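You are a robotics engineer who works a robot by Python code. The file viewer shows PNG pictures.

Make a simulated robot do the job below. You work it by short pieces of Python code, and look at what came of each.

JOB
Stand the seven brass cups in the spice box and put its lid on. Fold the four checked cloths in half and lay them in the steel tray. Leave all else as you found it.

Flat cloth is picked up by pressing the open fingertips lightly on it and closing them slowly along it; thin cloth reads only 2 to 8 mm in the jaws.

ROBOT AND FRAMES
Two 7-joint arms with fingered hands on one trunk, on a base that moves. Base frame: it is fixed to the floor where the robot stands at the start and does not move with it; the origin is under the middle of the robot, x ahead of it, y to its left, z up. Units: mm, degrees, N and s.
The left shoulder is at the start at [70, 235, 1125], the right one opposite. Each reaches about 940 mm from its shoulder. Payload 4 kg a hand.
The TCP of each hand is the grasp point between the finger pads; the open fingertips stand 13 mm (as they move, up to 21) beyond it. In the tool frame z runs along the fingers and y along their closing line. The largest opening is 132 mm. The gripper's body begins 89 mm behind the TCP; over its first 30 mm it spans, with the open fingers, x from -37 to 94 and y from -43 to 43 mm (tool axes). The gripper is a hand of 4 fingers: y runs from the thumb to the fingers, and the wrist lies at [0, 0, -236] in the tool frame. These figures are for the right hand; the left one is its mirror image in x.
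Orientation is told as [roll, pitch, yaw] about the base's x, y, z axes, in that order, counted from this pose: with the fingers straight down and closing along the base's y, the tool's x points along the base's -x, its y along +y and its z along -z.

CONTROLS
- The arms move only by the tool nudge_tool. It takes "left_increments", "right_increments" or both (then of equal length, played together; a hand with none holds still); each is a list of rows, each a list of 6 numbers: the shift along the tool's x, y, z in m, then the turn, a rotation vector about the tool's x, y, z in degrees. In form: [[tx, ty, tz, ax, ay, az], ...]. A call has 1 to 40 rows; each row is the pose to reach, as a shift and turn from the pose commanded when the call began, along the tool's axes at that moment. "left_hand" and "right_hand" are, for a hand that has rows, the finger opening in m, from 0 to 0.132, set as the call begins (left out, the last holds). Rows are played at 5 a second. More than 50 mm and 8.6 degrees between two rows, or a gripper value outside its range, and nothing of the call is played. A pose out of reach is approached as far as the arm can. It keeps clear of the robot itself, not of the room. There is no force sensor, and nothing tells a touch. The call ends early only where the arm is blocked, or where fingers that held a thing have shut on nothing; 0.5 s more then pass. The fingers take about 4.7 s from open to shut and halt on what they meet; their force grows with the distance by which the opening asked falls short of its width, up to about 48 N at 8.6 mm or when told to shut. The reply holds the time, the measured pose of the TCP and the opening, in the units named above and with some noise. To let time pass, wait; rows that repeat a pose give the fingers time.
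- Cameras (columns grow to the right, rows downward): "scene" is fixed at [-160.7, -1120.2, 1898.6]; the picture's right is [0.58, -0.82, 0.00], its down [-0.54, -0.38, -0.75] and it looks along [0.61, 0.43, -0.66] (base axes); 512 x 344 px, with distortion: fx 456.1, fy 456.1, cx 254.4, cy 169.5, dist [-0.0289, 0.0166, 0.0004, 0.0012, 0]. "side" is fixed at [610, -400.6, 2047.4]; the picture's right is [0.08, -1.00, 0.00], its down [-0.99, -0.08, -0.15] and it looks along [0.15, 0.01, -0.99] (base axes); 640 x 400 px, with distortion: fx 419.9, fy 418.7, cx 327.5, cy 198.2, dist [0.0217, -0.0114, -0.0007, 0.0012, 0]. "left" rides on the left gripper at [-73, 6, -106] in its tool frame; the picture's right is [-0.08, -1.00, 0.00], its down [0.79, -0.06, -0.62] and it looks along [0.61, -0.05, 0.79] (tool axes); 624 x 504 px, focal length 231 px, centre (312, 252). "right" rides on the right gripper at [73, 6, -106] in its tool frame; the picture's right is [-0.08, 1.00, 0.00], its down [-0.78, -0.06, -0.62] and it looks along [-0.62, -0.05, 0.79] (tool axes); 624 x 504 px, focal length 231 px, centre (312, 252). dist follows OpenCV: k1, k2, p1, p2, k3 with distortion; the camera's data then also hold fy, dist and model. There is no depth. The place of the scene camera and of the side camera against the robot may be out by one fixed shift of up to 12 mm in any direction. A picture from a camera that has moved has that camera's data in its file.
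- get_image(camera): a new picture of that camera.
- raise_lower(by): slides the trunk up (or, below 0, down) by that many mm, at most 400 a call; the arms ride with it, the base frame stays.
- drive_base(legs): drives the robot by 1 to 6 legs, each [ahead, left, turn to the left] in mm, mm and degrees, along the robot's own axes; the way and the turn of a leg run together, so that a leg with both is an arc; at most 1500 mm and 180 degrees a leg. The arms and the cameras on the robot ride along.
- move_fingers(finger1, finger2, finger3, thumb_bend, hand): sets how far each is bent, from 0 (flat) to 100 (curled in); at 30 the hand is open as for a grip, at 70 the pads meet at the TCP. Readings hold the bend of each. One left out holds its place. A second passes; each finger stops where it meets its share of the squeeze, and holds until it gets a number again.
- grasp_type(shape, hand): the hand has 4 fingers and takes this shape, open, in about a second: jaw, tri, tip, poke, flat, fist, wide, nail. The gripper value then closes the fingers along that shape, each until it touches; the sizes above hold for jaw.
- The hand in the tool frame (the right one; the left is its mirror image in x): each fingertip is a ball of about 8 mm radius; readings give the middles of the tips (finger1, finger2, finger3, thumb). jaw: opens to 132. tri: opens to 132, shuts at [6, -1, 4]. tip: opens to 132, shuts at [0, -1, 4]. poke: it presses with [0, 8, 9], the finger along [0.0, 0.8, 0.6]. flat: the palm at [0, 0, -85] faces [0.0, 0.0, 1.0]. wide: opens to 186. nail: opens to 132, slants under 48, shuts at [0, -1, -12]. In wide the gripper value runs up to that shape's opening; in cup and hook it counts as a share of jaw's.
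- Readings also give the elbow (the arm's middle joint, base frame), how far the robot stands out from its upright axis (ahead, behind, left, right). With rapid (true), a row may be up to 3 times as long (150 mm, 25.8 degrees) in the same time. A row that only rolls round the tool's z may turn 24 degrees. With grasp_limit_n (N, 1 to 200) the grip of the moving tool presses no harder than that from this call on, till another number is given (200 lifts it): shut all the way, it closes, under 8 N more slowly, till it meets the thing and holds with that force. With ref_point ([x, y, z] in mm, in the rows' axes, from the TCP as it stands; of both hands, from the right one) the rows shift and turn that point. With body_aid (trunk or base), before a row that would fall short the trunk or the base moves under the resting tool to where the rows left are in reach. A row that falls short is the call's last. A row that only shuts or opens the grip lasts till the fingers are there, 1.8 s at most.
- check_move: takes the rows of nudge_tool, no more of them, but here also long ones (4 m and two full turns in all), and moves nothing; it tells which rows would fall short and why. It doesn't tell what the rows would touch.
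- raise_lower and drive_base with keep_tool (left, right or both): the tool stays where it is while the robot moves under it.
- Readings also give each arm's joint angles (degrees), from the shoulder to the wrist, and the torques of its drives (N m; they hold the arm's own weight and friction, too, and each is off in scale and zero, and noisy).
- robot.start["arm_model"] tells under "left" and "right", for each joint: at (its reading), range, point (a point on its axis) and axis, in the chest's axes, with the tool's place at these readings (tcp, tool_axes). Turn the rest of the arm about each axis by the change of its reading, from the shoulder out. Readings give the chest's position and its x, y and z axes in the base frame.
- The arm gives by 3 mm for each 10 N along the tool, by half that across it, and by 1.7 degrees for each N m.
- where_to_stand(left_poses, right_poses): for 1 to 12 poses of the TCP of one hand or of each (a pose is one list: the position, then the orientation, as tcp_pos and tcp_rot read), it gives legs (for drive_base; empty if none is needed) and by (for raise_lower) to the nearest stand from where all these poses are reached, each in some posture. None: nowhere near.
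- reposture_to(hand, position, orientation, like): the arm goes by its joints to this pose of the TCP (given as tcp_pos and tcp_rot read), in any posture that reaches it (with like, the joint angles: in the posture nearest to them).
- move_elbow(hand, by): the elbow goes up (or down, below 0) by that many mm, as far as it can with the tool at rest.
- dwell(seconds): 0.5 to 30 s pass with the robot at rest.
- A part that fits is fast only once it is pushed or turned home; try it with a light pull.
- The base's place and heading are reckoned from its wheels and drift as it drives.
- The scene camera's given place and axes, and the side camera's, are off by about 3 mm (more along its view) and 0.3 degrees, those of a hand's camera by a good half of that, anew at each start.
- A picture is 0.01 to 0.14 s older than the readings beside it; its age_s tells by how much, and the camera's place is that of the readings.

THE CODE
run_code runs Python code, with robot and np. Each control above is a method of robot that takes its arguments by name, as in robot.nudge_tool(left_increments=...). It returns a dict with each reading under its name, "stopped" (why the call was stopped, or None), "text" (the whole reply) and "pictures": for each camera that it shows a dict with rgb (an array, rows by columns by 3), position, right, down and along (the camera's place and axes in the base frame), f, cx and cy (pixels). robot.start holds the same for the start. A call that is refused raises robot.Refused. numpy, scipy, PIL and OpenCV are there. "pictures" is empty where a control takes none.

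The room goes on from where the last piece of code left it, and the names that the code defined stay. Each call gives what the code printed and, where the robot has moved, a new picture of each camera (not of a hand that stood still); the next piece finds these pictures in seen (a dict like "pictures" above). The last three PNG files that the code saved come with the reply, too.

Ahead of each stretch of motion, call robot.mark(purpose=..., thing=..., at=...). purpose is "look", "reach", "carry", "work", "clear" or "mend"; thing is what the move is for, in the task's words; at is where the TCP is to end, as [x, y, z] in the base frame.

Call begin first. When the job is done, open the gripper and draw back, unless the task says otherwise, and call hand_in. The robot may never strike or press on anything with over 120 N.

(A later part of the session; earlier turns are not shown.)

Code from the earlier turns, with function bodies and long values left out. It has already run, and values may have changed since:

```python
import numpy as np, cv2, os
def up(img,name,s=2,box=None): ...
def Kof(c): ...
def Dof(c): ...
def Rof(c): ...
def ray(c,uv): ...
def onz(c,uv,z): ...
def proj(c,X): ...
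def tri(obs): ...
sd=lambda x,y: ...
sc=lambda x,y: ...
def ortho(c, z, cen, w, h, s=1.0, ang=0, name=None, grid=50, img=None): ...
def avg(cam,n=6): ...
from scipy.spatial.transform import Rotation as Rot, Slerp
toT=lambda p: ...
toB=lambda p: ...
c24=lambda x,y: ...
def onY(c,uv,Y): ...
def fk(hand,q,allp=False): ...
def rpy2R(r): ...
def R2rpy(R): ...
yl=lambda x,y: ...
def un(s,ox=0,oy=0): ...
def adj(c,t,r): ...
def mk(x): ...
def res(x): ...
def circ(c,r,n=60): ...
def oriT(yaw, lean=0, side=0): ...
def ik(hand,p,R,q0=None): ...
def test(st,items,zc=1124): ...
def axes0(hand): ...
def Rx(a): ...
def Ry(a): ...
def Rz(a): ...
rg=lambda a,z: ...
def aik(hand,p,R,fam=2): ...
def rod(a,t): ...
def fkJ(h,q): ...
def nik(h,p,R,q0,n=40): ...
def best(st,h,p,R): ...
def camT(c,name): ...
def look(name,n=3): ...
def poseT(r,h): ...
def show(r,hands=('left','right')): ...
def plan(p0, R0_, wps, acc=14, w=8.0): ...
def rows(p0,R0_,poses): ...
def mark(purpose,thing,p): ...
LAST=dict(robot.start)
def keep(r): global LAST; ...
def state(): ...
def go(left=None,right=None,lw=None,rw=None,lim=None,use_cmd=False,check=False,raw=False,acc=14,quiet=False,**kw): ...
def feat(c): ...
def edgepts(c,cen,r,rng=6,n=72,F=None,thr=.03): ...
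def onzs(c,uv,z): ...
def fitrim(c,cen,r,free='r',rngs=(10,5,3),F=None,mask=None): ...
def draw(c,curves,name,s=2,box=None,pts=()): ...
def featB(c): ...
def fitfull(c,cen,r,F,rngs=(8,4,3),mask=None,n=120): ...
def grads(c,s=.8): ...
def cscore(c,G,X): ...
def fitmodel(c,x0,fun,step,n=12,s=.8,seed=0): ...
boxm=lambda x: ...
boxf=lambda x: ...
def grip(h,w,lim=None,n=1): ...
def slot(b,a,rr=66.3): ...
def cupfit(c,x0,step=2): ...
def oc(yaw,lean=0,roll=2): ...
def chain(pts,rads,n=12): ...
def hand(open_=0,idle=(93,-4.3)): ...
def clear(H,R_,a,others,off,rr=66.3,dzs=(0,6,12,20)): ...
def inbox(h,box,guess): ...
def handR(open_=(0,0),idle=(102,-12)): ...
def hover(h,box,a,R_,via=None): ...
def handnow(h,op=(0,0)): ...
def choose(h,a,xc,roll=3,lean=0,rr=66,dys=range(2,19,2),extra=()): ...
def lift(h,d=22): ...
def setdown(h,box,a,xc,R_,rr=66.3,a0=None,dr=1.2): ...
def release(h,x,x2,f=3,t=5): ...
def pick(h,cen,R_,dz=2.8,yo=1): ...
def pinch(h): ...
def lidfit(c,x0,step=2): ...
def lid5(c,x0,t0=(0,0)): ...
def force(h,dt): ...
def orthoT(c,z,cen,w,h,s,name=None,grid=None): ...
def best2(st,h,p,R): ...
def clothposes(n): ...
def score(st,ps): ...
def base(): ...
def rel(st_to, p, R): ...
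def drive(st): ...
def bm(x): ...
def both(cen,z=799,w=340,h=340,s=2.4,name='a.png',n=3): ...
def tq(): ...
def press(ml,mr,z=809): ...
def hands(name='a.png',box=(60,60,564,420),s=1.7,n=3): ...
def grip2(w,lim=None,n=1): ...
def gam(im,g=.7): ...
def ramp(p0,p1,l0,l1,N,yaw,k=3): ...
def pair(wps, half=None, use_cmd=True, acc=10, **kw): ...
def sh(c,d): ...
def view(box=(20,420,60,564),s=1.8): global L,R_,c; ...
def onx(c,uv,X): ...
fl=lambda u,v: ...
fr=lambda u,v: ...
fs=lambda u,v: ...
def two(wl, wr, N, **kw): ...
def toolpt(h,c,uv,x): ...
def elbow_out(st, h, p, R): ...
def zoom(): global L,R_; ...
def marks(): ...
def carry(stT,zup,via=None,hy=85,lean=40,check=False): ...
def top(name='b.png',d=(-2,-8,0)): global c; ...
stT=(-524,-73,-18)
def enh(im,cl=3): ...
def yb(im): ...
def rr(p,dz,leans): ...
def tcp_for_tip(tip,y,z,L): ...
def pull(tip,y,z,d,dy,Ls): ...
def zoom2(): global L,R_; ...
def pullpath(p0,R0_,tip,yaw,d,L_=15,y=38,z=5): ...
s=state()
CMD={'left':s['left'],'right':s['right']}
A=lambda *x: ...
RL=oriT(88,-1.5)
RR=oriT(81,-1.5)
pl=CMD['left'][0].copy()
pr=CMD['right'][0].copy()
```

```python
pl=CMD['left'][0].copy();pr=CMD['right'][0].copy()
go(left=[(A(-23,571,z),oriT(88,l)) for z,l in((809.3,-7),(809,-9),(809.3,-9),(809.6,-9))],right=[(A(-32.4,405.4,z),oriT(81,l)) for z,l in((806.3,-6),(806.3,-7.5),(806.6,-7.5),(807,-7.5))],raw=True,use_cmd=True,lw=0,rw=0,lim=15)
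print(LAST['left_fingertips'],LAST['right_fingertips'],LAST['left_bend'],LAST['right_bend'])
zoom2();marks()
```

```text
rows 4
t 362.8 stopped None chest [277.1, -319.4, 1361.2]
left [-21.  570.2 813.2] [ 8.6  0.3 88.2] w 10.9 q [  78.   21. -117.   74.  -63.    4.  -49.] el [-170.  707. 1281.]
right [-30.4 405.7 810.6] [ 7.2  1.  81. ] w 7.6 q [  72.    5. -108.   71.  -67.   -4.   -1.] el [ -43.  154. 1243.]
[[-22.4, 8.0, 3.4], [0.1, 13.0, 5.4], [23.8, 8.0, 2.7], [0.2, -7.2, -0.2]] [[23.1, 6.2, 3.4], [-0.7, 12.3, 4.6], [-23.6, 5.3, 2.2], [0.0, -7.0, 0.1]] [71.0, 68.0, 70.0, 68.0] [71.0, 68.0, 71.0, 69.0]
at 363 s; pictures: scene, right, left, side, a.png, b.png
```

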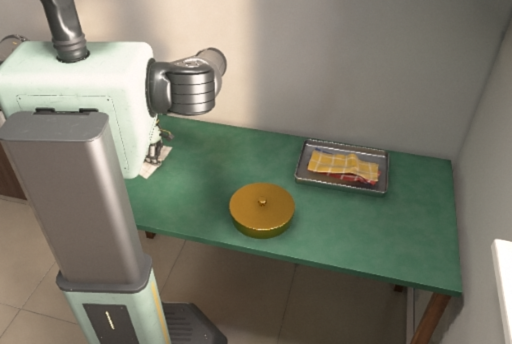

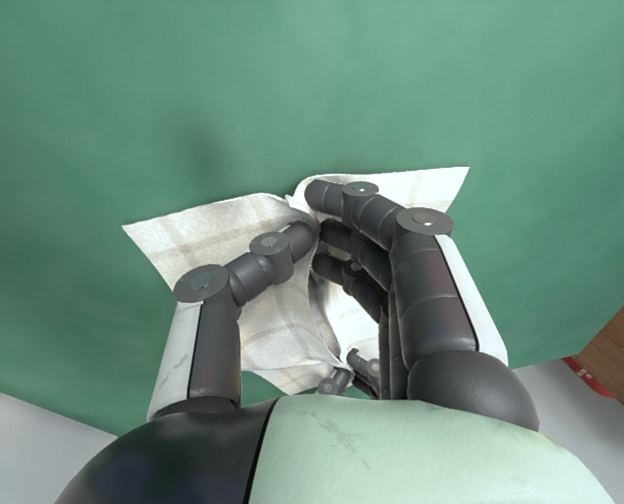

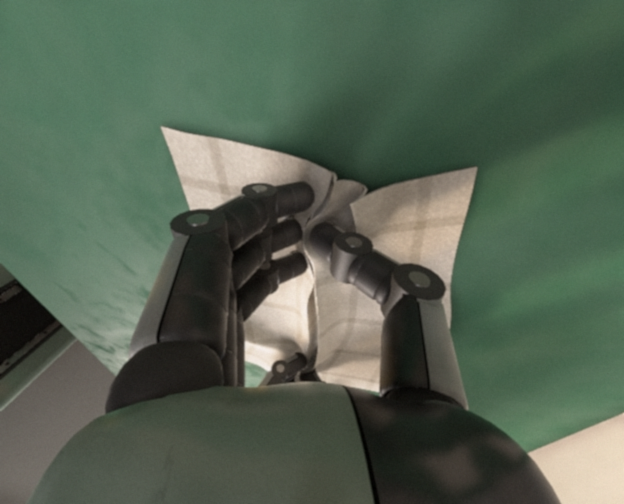

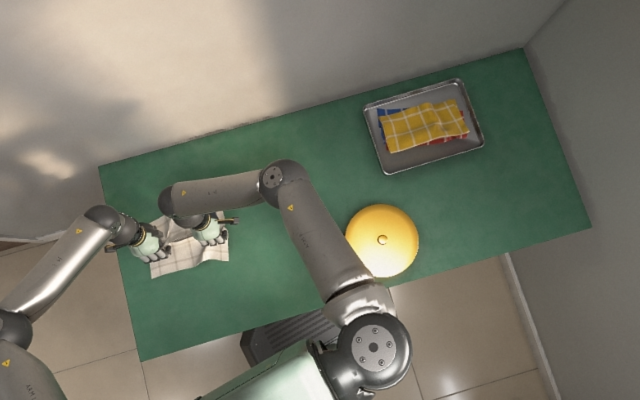

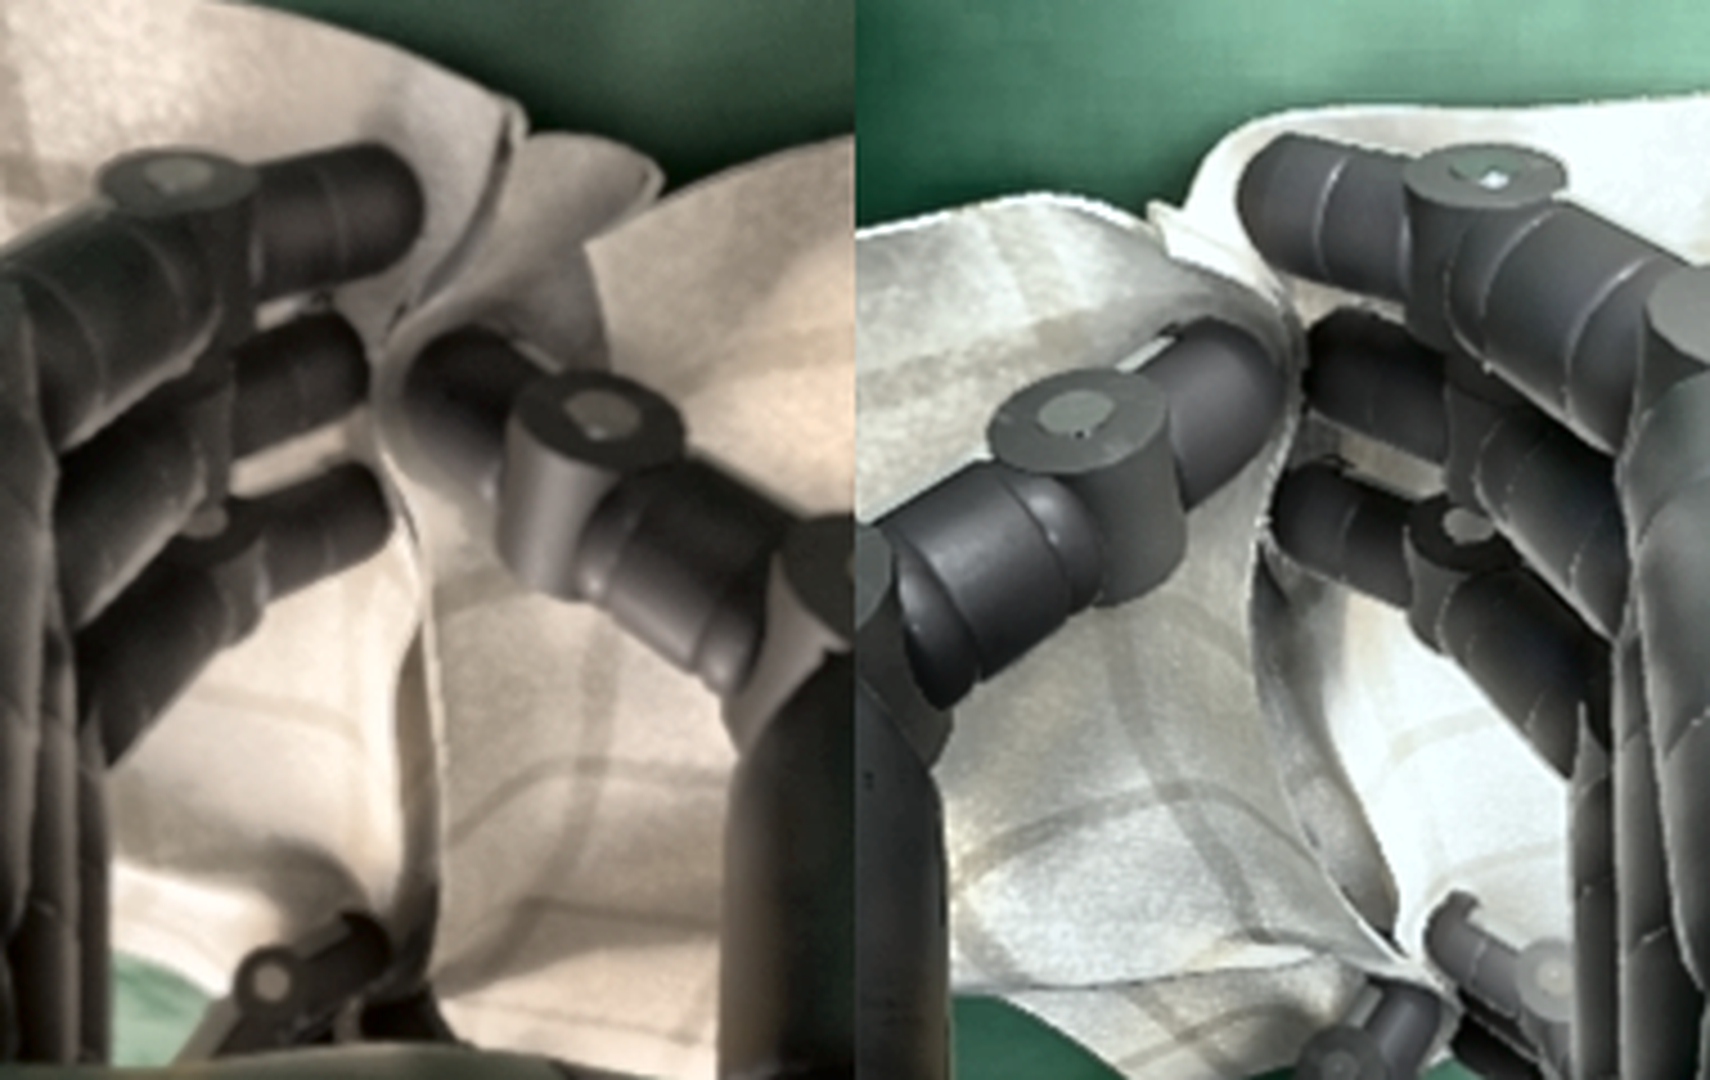

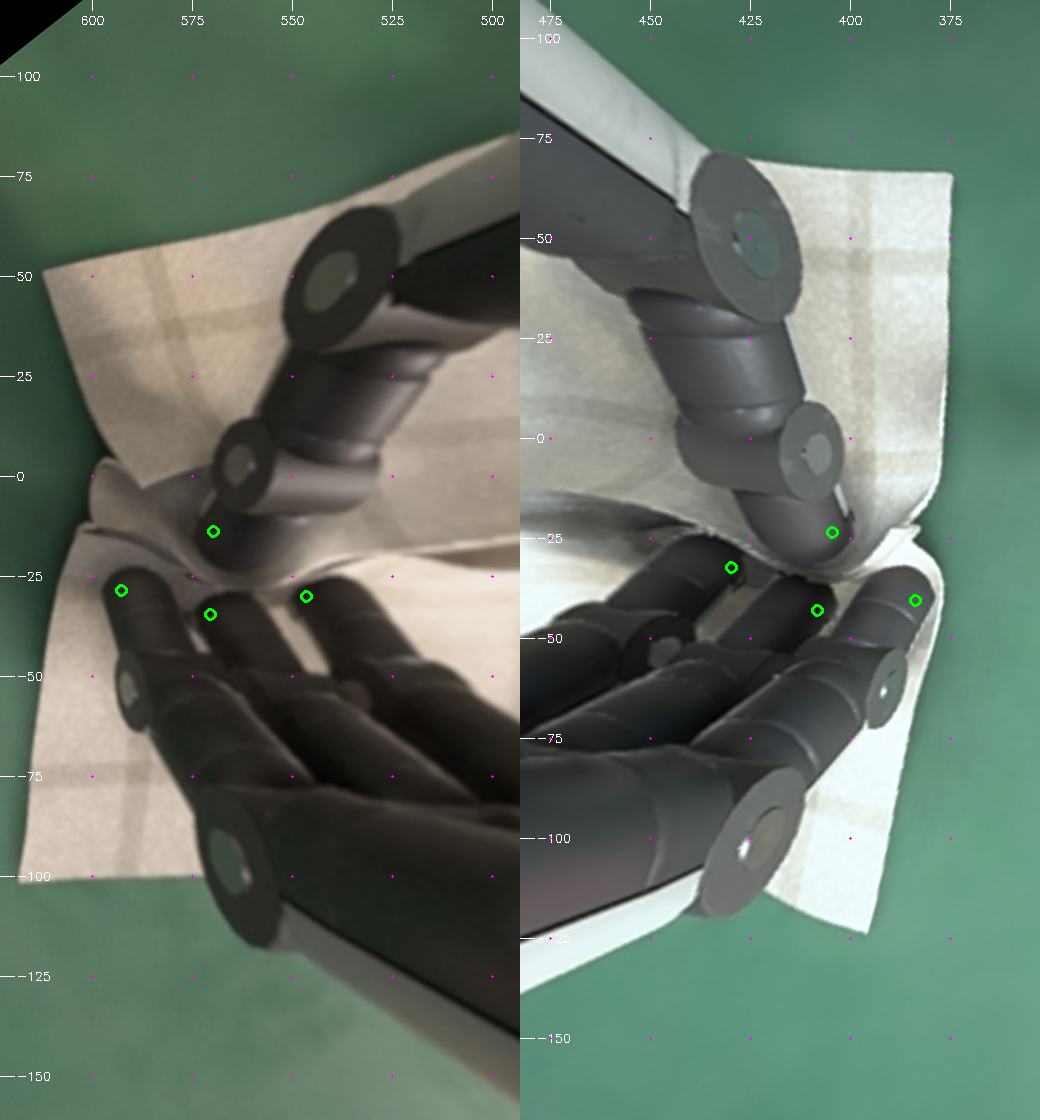

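```python
m=(CMD['left'][0]+CMD['right'][0])/2
p,R=rel(stT,[62,-280,972],oriT(90,40));hv=rel(stT,[63,-280+87,973.3],R)[0]-p;print(m,p,hv)
def liftpath():
    out={}
    h0=(CMD['left'][0]-CMD['right'][0])/2;h1=A(5,86.5,1.4)
    pre=[2,4,6.5,10,15,22];
    ps=plan(m+[0,0,22],oriT(87,-6),[([m[0]+6,m[1],935],oriT(90,0),20,40),(p,R,30)],10)
    d=np.cumsum([np.linalg.norm(b[0]-a) for a,b in zip([m+[0,0,22]]+[x[0] for x in ps[:-1]],ps)])
    for h,sg in(('left',1),('right',-1)):
        sl=Slerp([0,1],Rot.from_matrix([CMD[h][1],oriT(87,-6)]))
        rr_=[(m+[0,0,z]+sg*h0,sl(max(0,z-4)/18).as_matrix()) for z in pre]
        for (q,Rq),dd in zip(ps,d):
            ln=np.interp(dd,[0,90],[np.hypot(*h0[:2]),87]);a=np.interp(dd,[0,90,d[-1]],[np.arctan2(h0[1],h0[0]),np.radians(90),np.arctan2(hv[1],hv[0])])
            rr_.append((q+sg*A(ln*np.cos(a),ln*np.sin(a),1.35),Rq))
        out[h]=rr_
    return out
LP=liftpath()
r=go(left=LP['left'],right=LP['right'],raw=True,use_cmd=True,check=True)
```

```text
[-27.7 488.2 808.3] [129.1 417.9 972. ] [-43.5  75.4   1.3]
21 every row is in reach
left fingertips at the last pose, as now bent (base frame): [[716.0, 73.0, 967.0], [732.0, 57.0, 962.0], [752.0, 45.0, 967.0], [740.0, 66.0, 978.0]]
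right fingertips at the last pose, as now bent (base frame): [[887.0, -65.0, 964.0], [867.0, -53.0, 959.0], [851.0, -36.0, 965.0], [874.0, -44.0, 975.0]]
at 363 s; pictures: scene, side
```

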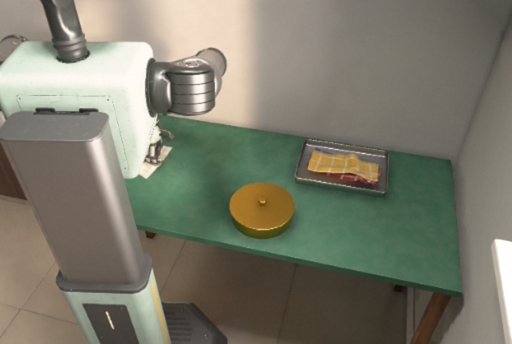

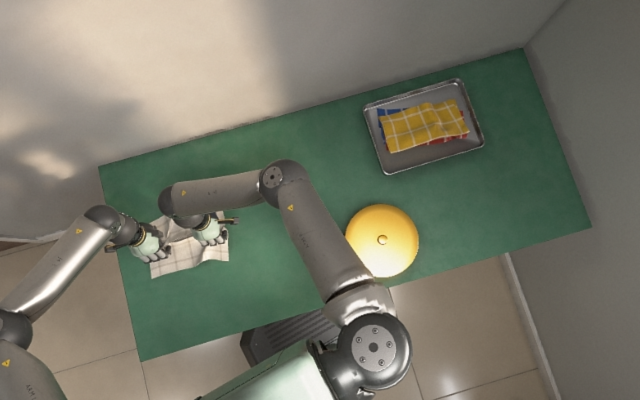

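```python
mark('work','white checked cloth',[-22,401,930])
h0=(CMD['left'][0]-CMD['right'][0])/2
zs=[2,4,6.5,10,15,23,35,51,69,87,103,115,121,123];LP={}
for h,sg in(('left',1),('right',-1)):
    sl=Slerp([0,1],Rot.from_matrix([CMD[h][1],oriT(90,0)]))
    LP[h]=[(m+[z*.06,0,z]+sg*(h0+(A(0,87,1.35)-h0)*np.clip((z-8)/90,0,1)),sl(np.clip((z-5)/115,0,1)).as_matrix()) for z in zs]
go(left=LP['left'],right=LP['right'],raw=True,use_cmd=True)
print(LAST['left_fingertips'],LAST['right_fingertips'])
L=look('left',6);R_=look('right',6)
up(np.hstack([enh(L['rgb'][60:400,190:440],2),enh(R_['rgb'][60:400,190:440],2)]),'a.png',3.4)
c=look('side',6);up(gam(c['rgb'][180:290,110:250],.9),'b.png',7)
c2=look('scene',6);up(gam(c2['rgb'][100:200,110:220],.9),'c.png',8)
```

```text
rows 14
t 366.1 stopped None chest [277.2, -318.4, 1360.0]
left [-20.2 574.8 933.7] [-0.3  0.2 90. ] w 0.0 q [  90.   33. -111.   99.  -69.   -3.  -37.] el [-203.  769. 1351.]
right [-20.9 401.7 930.7] [-0.1 -0.2 90.2] w 4.0 q [  88.    9. -109.   93.  -71.   -3.    6.] el [ -18.  133. 1339.]
[[-23.0, 1.4, 1.8], [0.5, 11.6, 6.9], [23.1, 3.3, 4.0], [-0.7, -3.8, 1.0]] [[23.3, 3.5, 2.0], [-0.7, 12.3, 4.6], [-22.7, 5.4, 3.8], [-0.6, -5.7, 1.0]]
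at 367 s; pictures: scene, right, left, side, a.png, b.png, c.png
```

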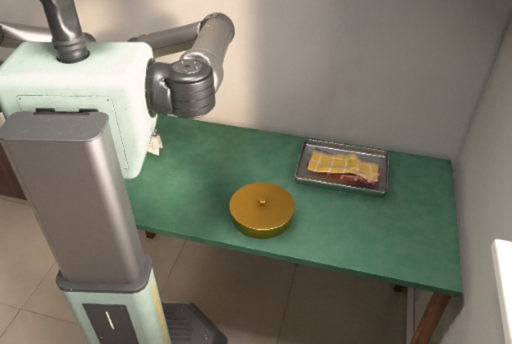

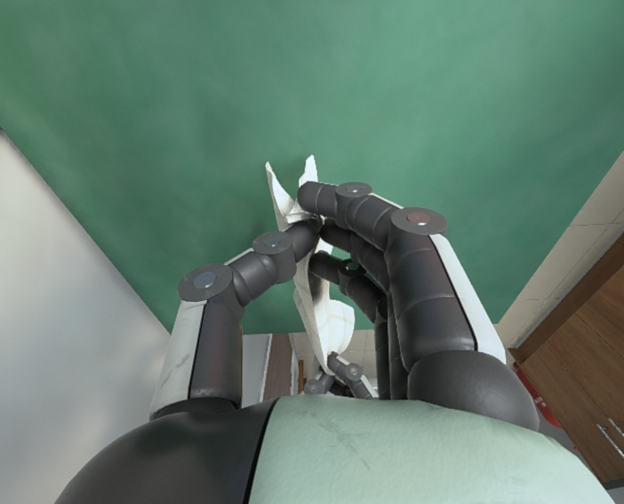

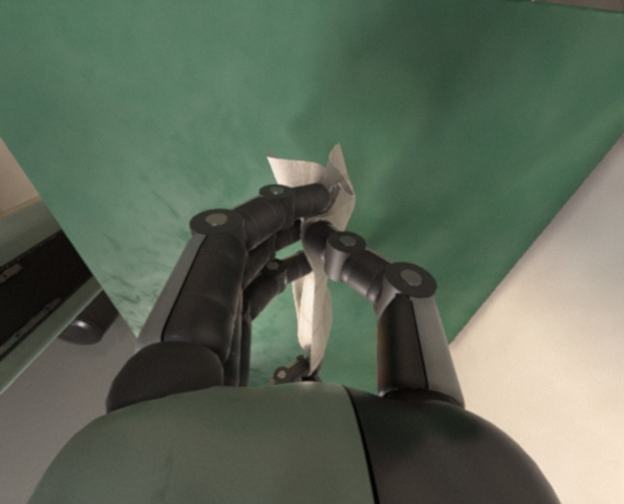

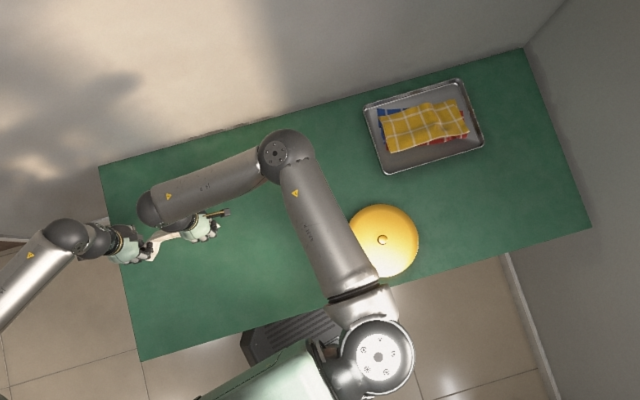

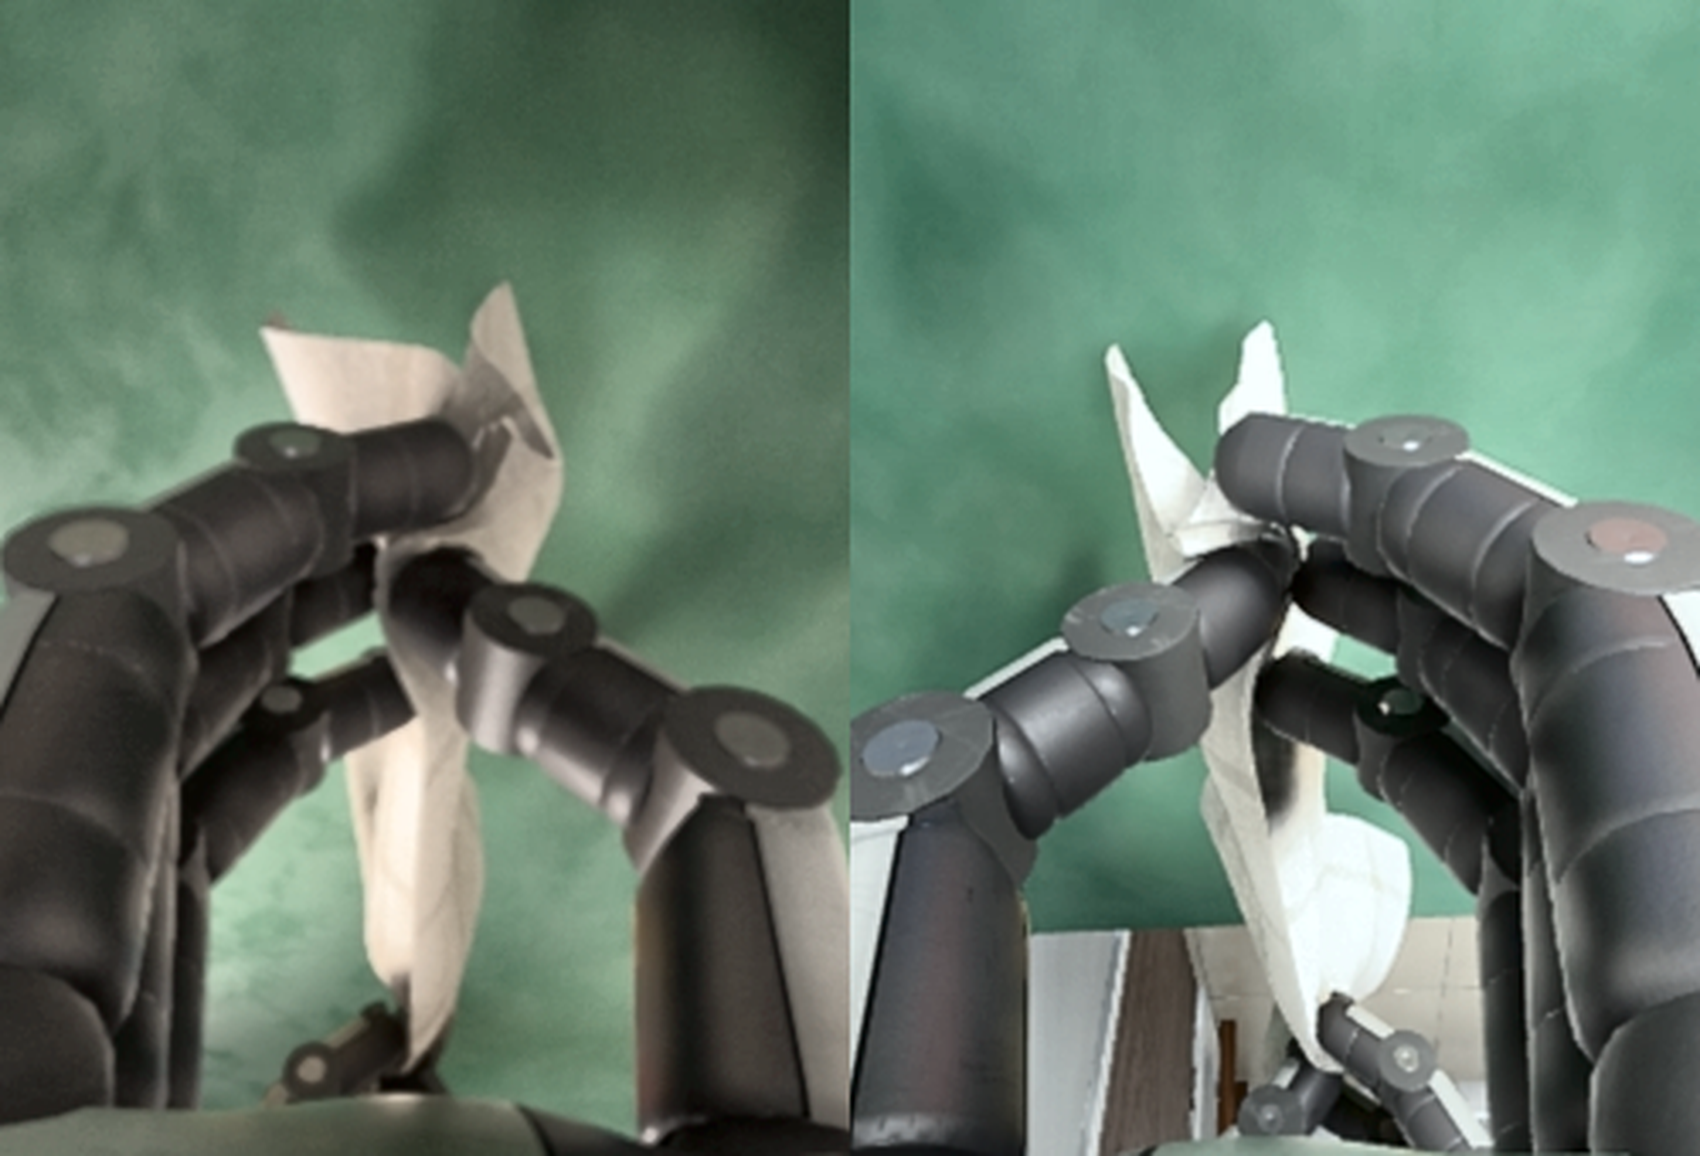

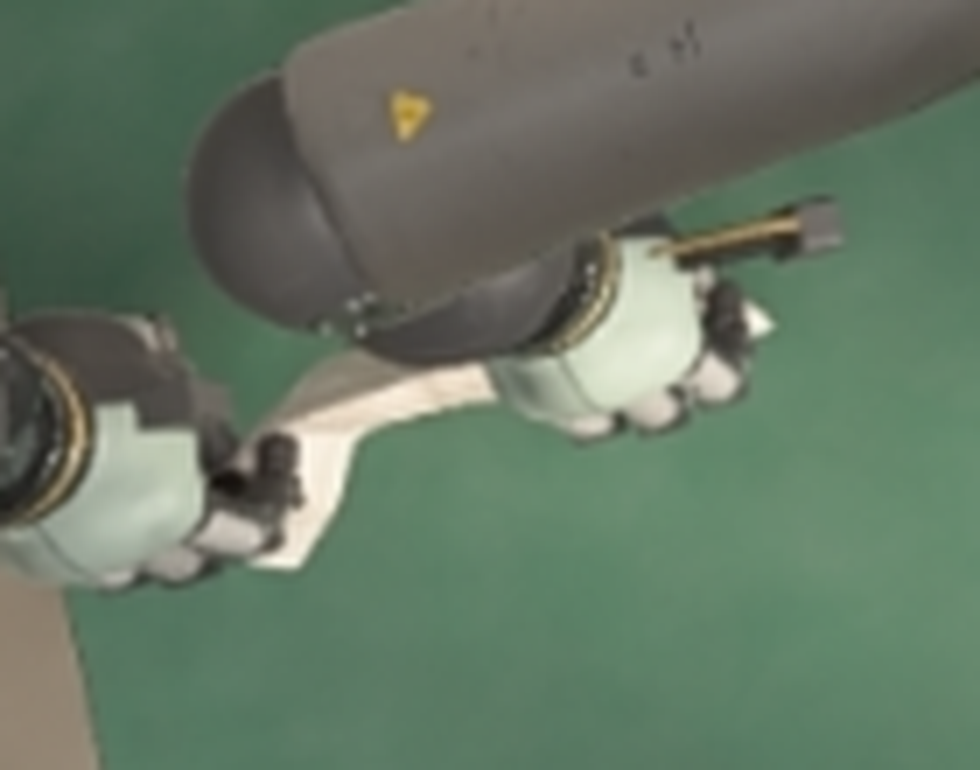

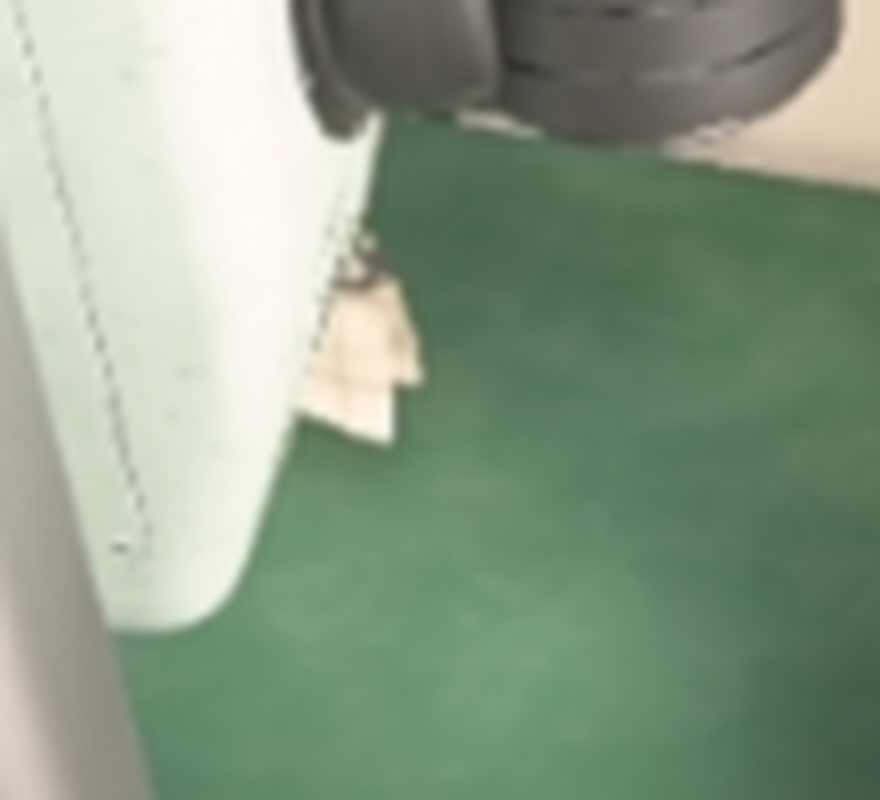

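```python
for d in([0,0,0],[-2,-8,0]):
    print('far R',tri([(R_,(267.4,161.5)),(sh(c2,d),(162.3,147.3))]),'near R',tri([(R_,(312.4,154.7)),(sh(c2,d),(158,155))]))
def line(cam,uv,zs=(800,815,830,845,860,875)):
    o,d=ray(cam,uv);return [(o+d*(z-o[2])/d[2]).round().tolist() for z in zs]
print('L near',line(L,(268,156.2)));print('L near2',line(L,(271.8,152.6)));print('L far',line(L,(338.5,143.2)))
print('R near',line(R_,(312.4,154.7)));print('R far',line(R_,(267.4,161.5)))
print('side a',line(sh(c,[-2,-8,0]),(152.4,260.7)));print('side b',line(sh(c,[-2,-8,0]),(220,225.7)))
print('Rcam bulge',line(R_,(354,310)),line(R_,(340,301)),line(R_,(350,335)))
up(np.hstack([enh(L['rgb'][130:250,250:370],3),enh(R_['rgb'][280:400,270:390],3)]),'a.png',7.5)
```

```text
far R (array([ 16.4, 383.7, 841.7]), [2.4, 2.4]) near R (array([-21.3, 384.2, 834.7]), [1.3, 1.3])
far R (array([ 18.2, 381.5, 837.9]), [5.8, 5.8]) near R (array([-20.2, 381.6, 831.7]), [4.7, 4.7])
L near [[-64.0, 578.0, 800.0], [-61.0, 582.0, 815.0], [-59.0, 587.0, 830.0], [-57.0, 591.0, 845.0], [-54.0, 595.0, 860.0], [-52.0, 600.0, 875.0]]
L near2 [[-60.0, 582.0, 800.0], [-58.0, 586.0, 815.0], [-56.0, 590.0, 830.0], [-54.0, 594.0, 845.0], [-51.0, 598.0, 860.0], [-49.0, 602.0, 875.0]]
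L far [[5.0, 595.0, 800.0], [3.0, 598.0, 815.0], [1.0, 602.0, 830.0], [-1.0, 605.0, 845.0], [-3.0, 608.0, 860.0], [-5.0, 612.0, 875.0]]
R near [[-21.0, 395.0, 800.0], [-21.0, 391.0, 815.0], [-22.0, 387.0, 830.0], [-22.0, 383.0, 845.0], [-22.0, 378.0, 860.0], [-22.0, 374.0, 875.0]]
R far [[24.0, 398.0, 800.0], [21.0, 394.0, 815.0], [18.0, 389.0, 830.0], [15.0, 385.0, 845.0], [12.0, 381.0, 860.0], [9.0, 376.0, 875.0]]
side a [[-54.0, 596.0, 800.0], [-55.0, 590.0, 815.0], [-57.0, 584.0, 830.0], [-59.0, 579.0, 845.0], [-61.0, 573.0, 860.0], [-62.0, 567.0, 875.0]]
side b [[-9.0, 382.0, 800.0], [-11.0, 378.0, 815.0], [-14.0, 375.0, 830.0], [-16.0, 372.0, 845.0], [-18.0, 368.0, 860.0], [-21.0, 365.0, 875.0]]
Rcam bulge [[-71.0, 643.0, 800.0], [-68.0, 623.0, 815.0], [-65.0, 603.0, 830.0], [-62.0, 584.0, 845.0], [-59.0, 564.0, 860.0], [-56.0, 544.0, 875.0]] [[-48.0, 618.0, 800.0], [-46.0, 600.0, 815.0], [-45.0, 582.0, 830.0], [-44.0, 564.0, 845.0], [-42.0, 546.0, 860.0], [-41.0, 527.0, 875.0]] [[-66.0, 716.0, 800.0], [-63.0, 691.0, 815.0], [-61.0, 667.0, 830.0], [-58.0, 643.0, 845.0], [-56.0, 618.0, 860.0], [-53.0, 594.0, 875.0]]
at 367 s; pictures: a.png
```

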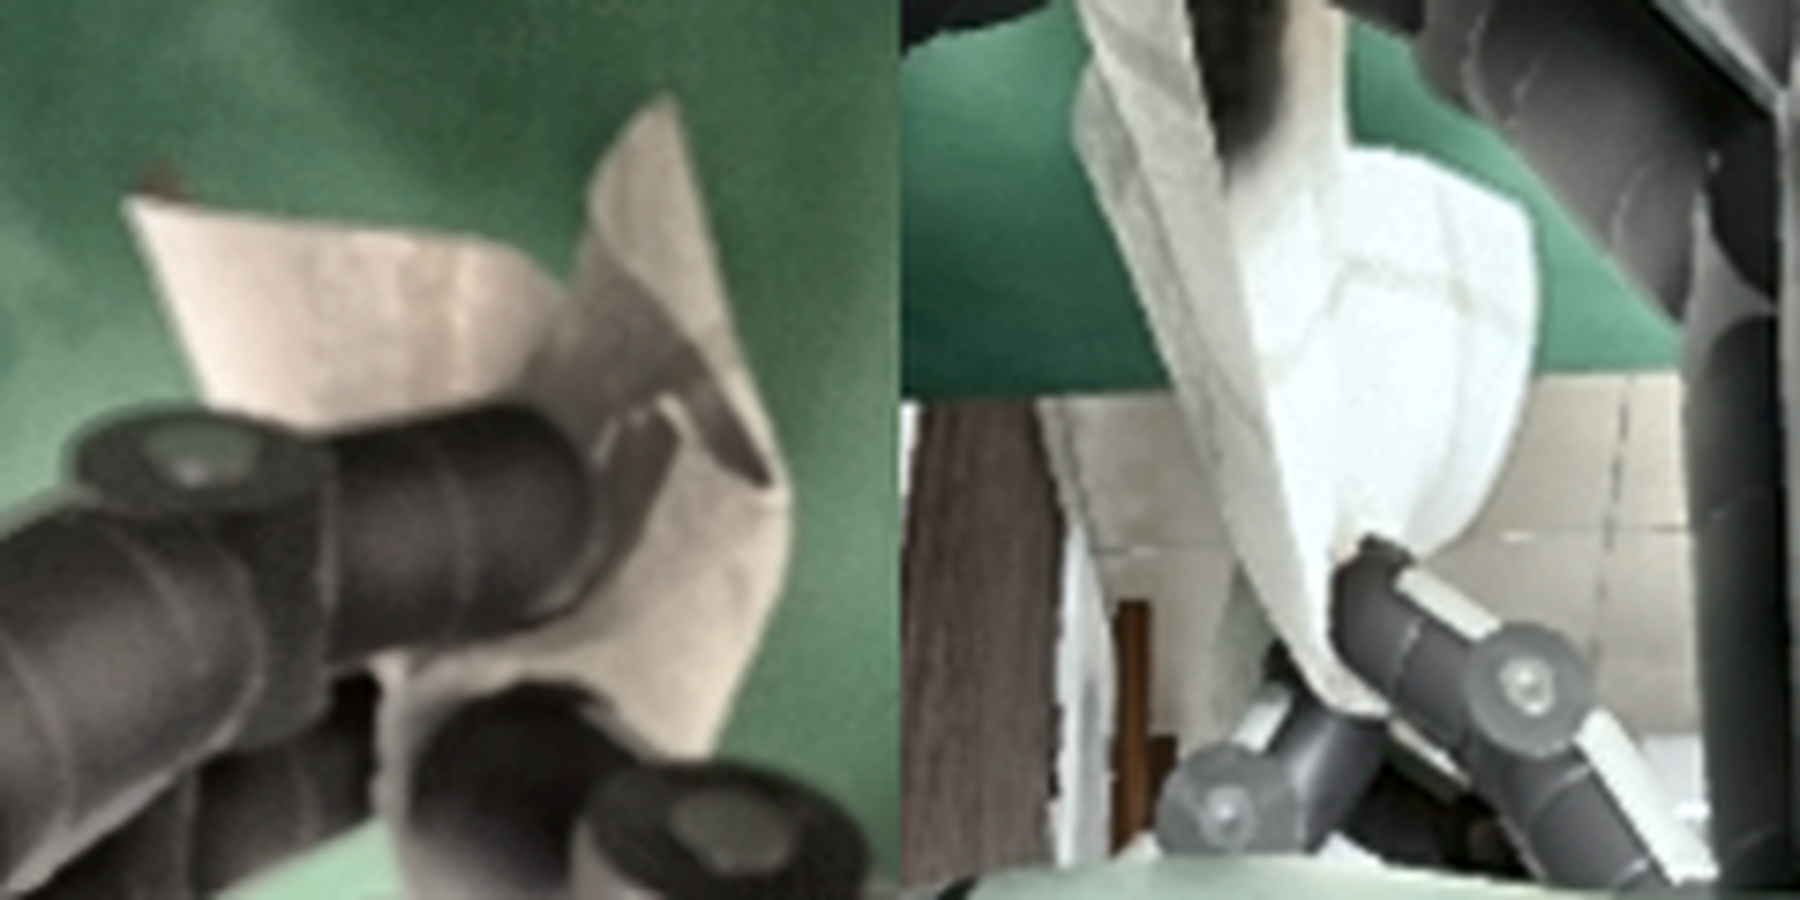

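```python
mark('carry','white checked cloth',[62,-367,972])
m=(CMD['left'][0]+CMD['right'][0])/2
ps=plan(m,CMD['right'][1],[(p,R,28)],10);n=len(ps);LP={'left':[],'right':[]}
for q,Rq in ps:
    k=np.linalg.norm(q-m)/np.linalg.norm(p-m);a=np.radians(90)*(1-k)+k*np.arctan2(hv[1],hv[0]);hh=A(86.5*np.cos(a),86.5*np.sin(a),1.35)
    LP['left'].append((q+hh,Rq));LP['right'].append((q-hh,Rq))
r=go(left=LP['left'],right=LP['right'],raw=True,use_cmd=True)
if not r['stopped']: drive(stT)
s=state();CMD={'left':s['left'],'right':s['right']}
print(LAST['left_fingertips'],LAST['right_fingertips'])
L=look('left',6);R_=look('right',6)
up(np.hstack([gam(L['rgb'][20:400,140:480]),gam(R_['rgb'][20:400,144:484])]),'a.png',2.7)
both((117,-287),z=823,w=420,h=330,s=2,name='c.png')
top()
```

```text
rows 10
t 369.3 stopped None chest [278.7, -319.9, 1360.3]
left [ 86.9 490.4 974.9] [-39.9   0.2 120.5] w 0.0 q [  94.    6. -119.   98.  -76.  -38.   23.] el [-129.  628. 1369.]
right [171.5 342.6 970.5] [-40.   -0.3 120.9] w 3.6 q [  94.   32. -123.  103.  -30.  -32.  -49.] el [ -27.   -9. 1368.]
t 372.3 stopped None chest [367.5, -678.5, 1360.4]
left [  65.  -187.1  974.3] [-39.9   0.3  90.2] w 0.0 q [  94.    6. -119.   98.  -76.  -38.   23.] el [ -53.   37. 1369.]
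right [  63.3 -357.4  970.8] [-40.   -0.2  90.7] w 3.6 q [  94.   32. -123.  103.  -30.  -32.  -49.] el [-285. -564. 1367.]
base [-528.2  -71.1  -17.4] None
[[-23.1, 0.7, 1.5], [0.5, 11.6, 6.9], [23.1, 3.3, 4.0], [-0.7, -3.8, 1.0]] [[23.3, 3.5, 2.0], [-0.7, 12.3, 4.6], [-23.6, 4.7, 4.5], [-0.6, -5.7, 1.0]]
at 373 s; pictures: scene, right, left, side, a.png, c.png, b.png
```

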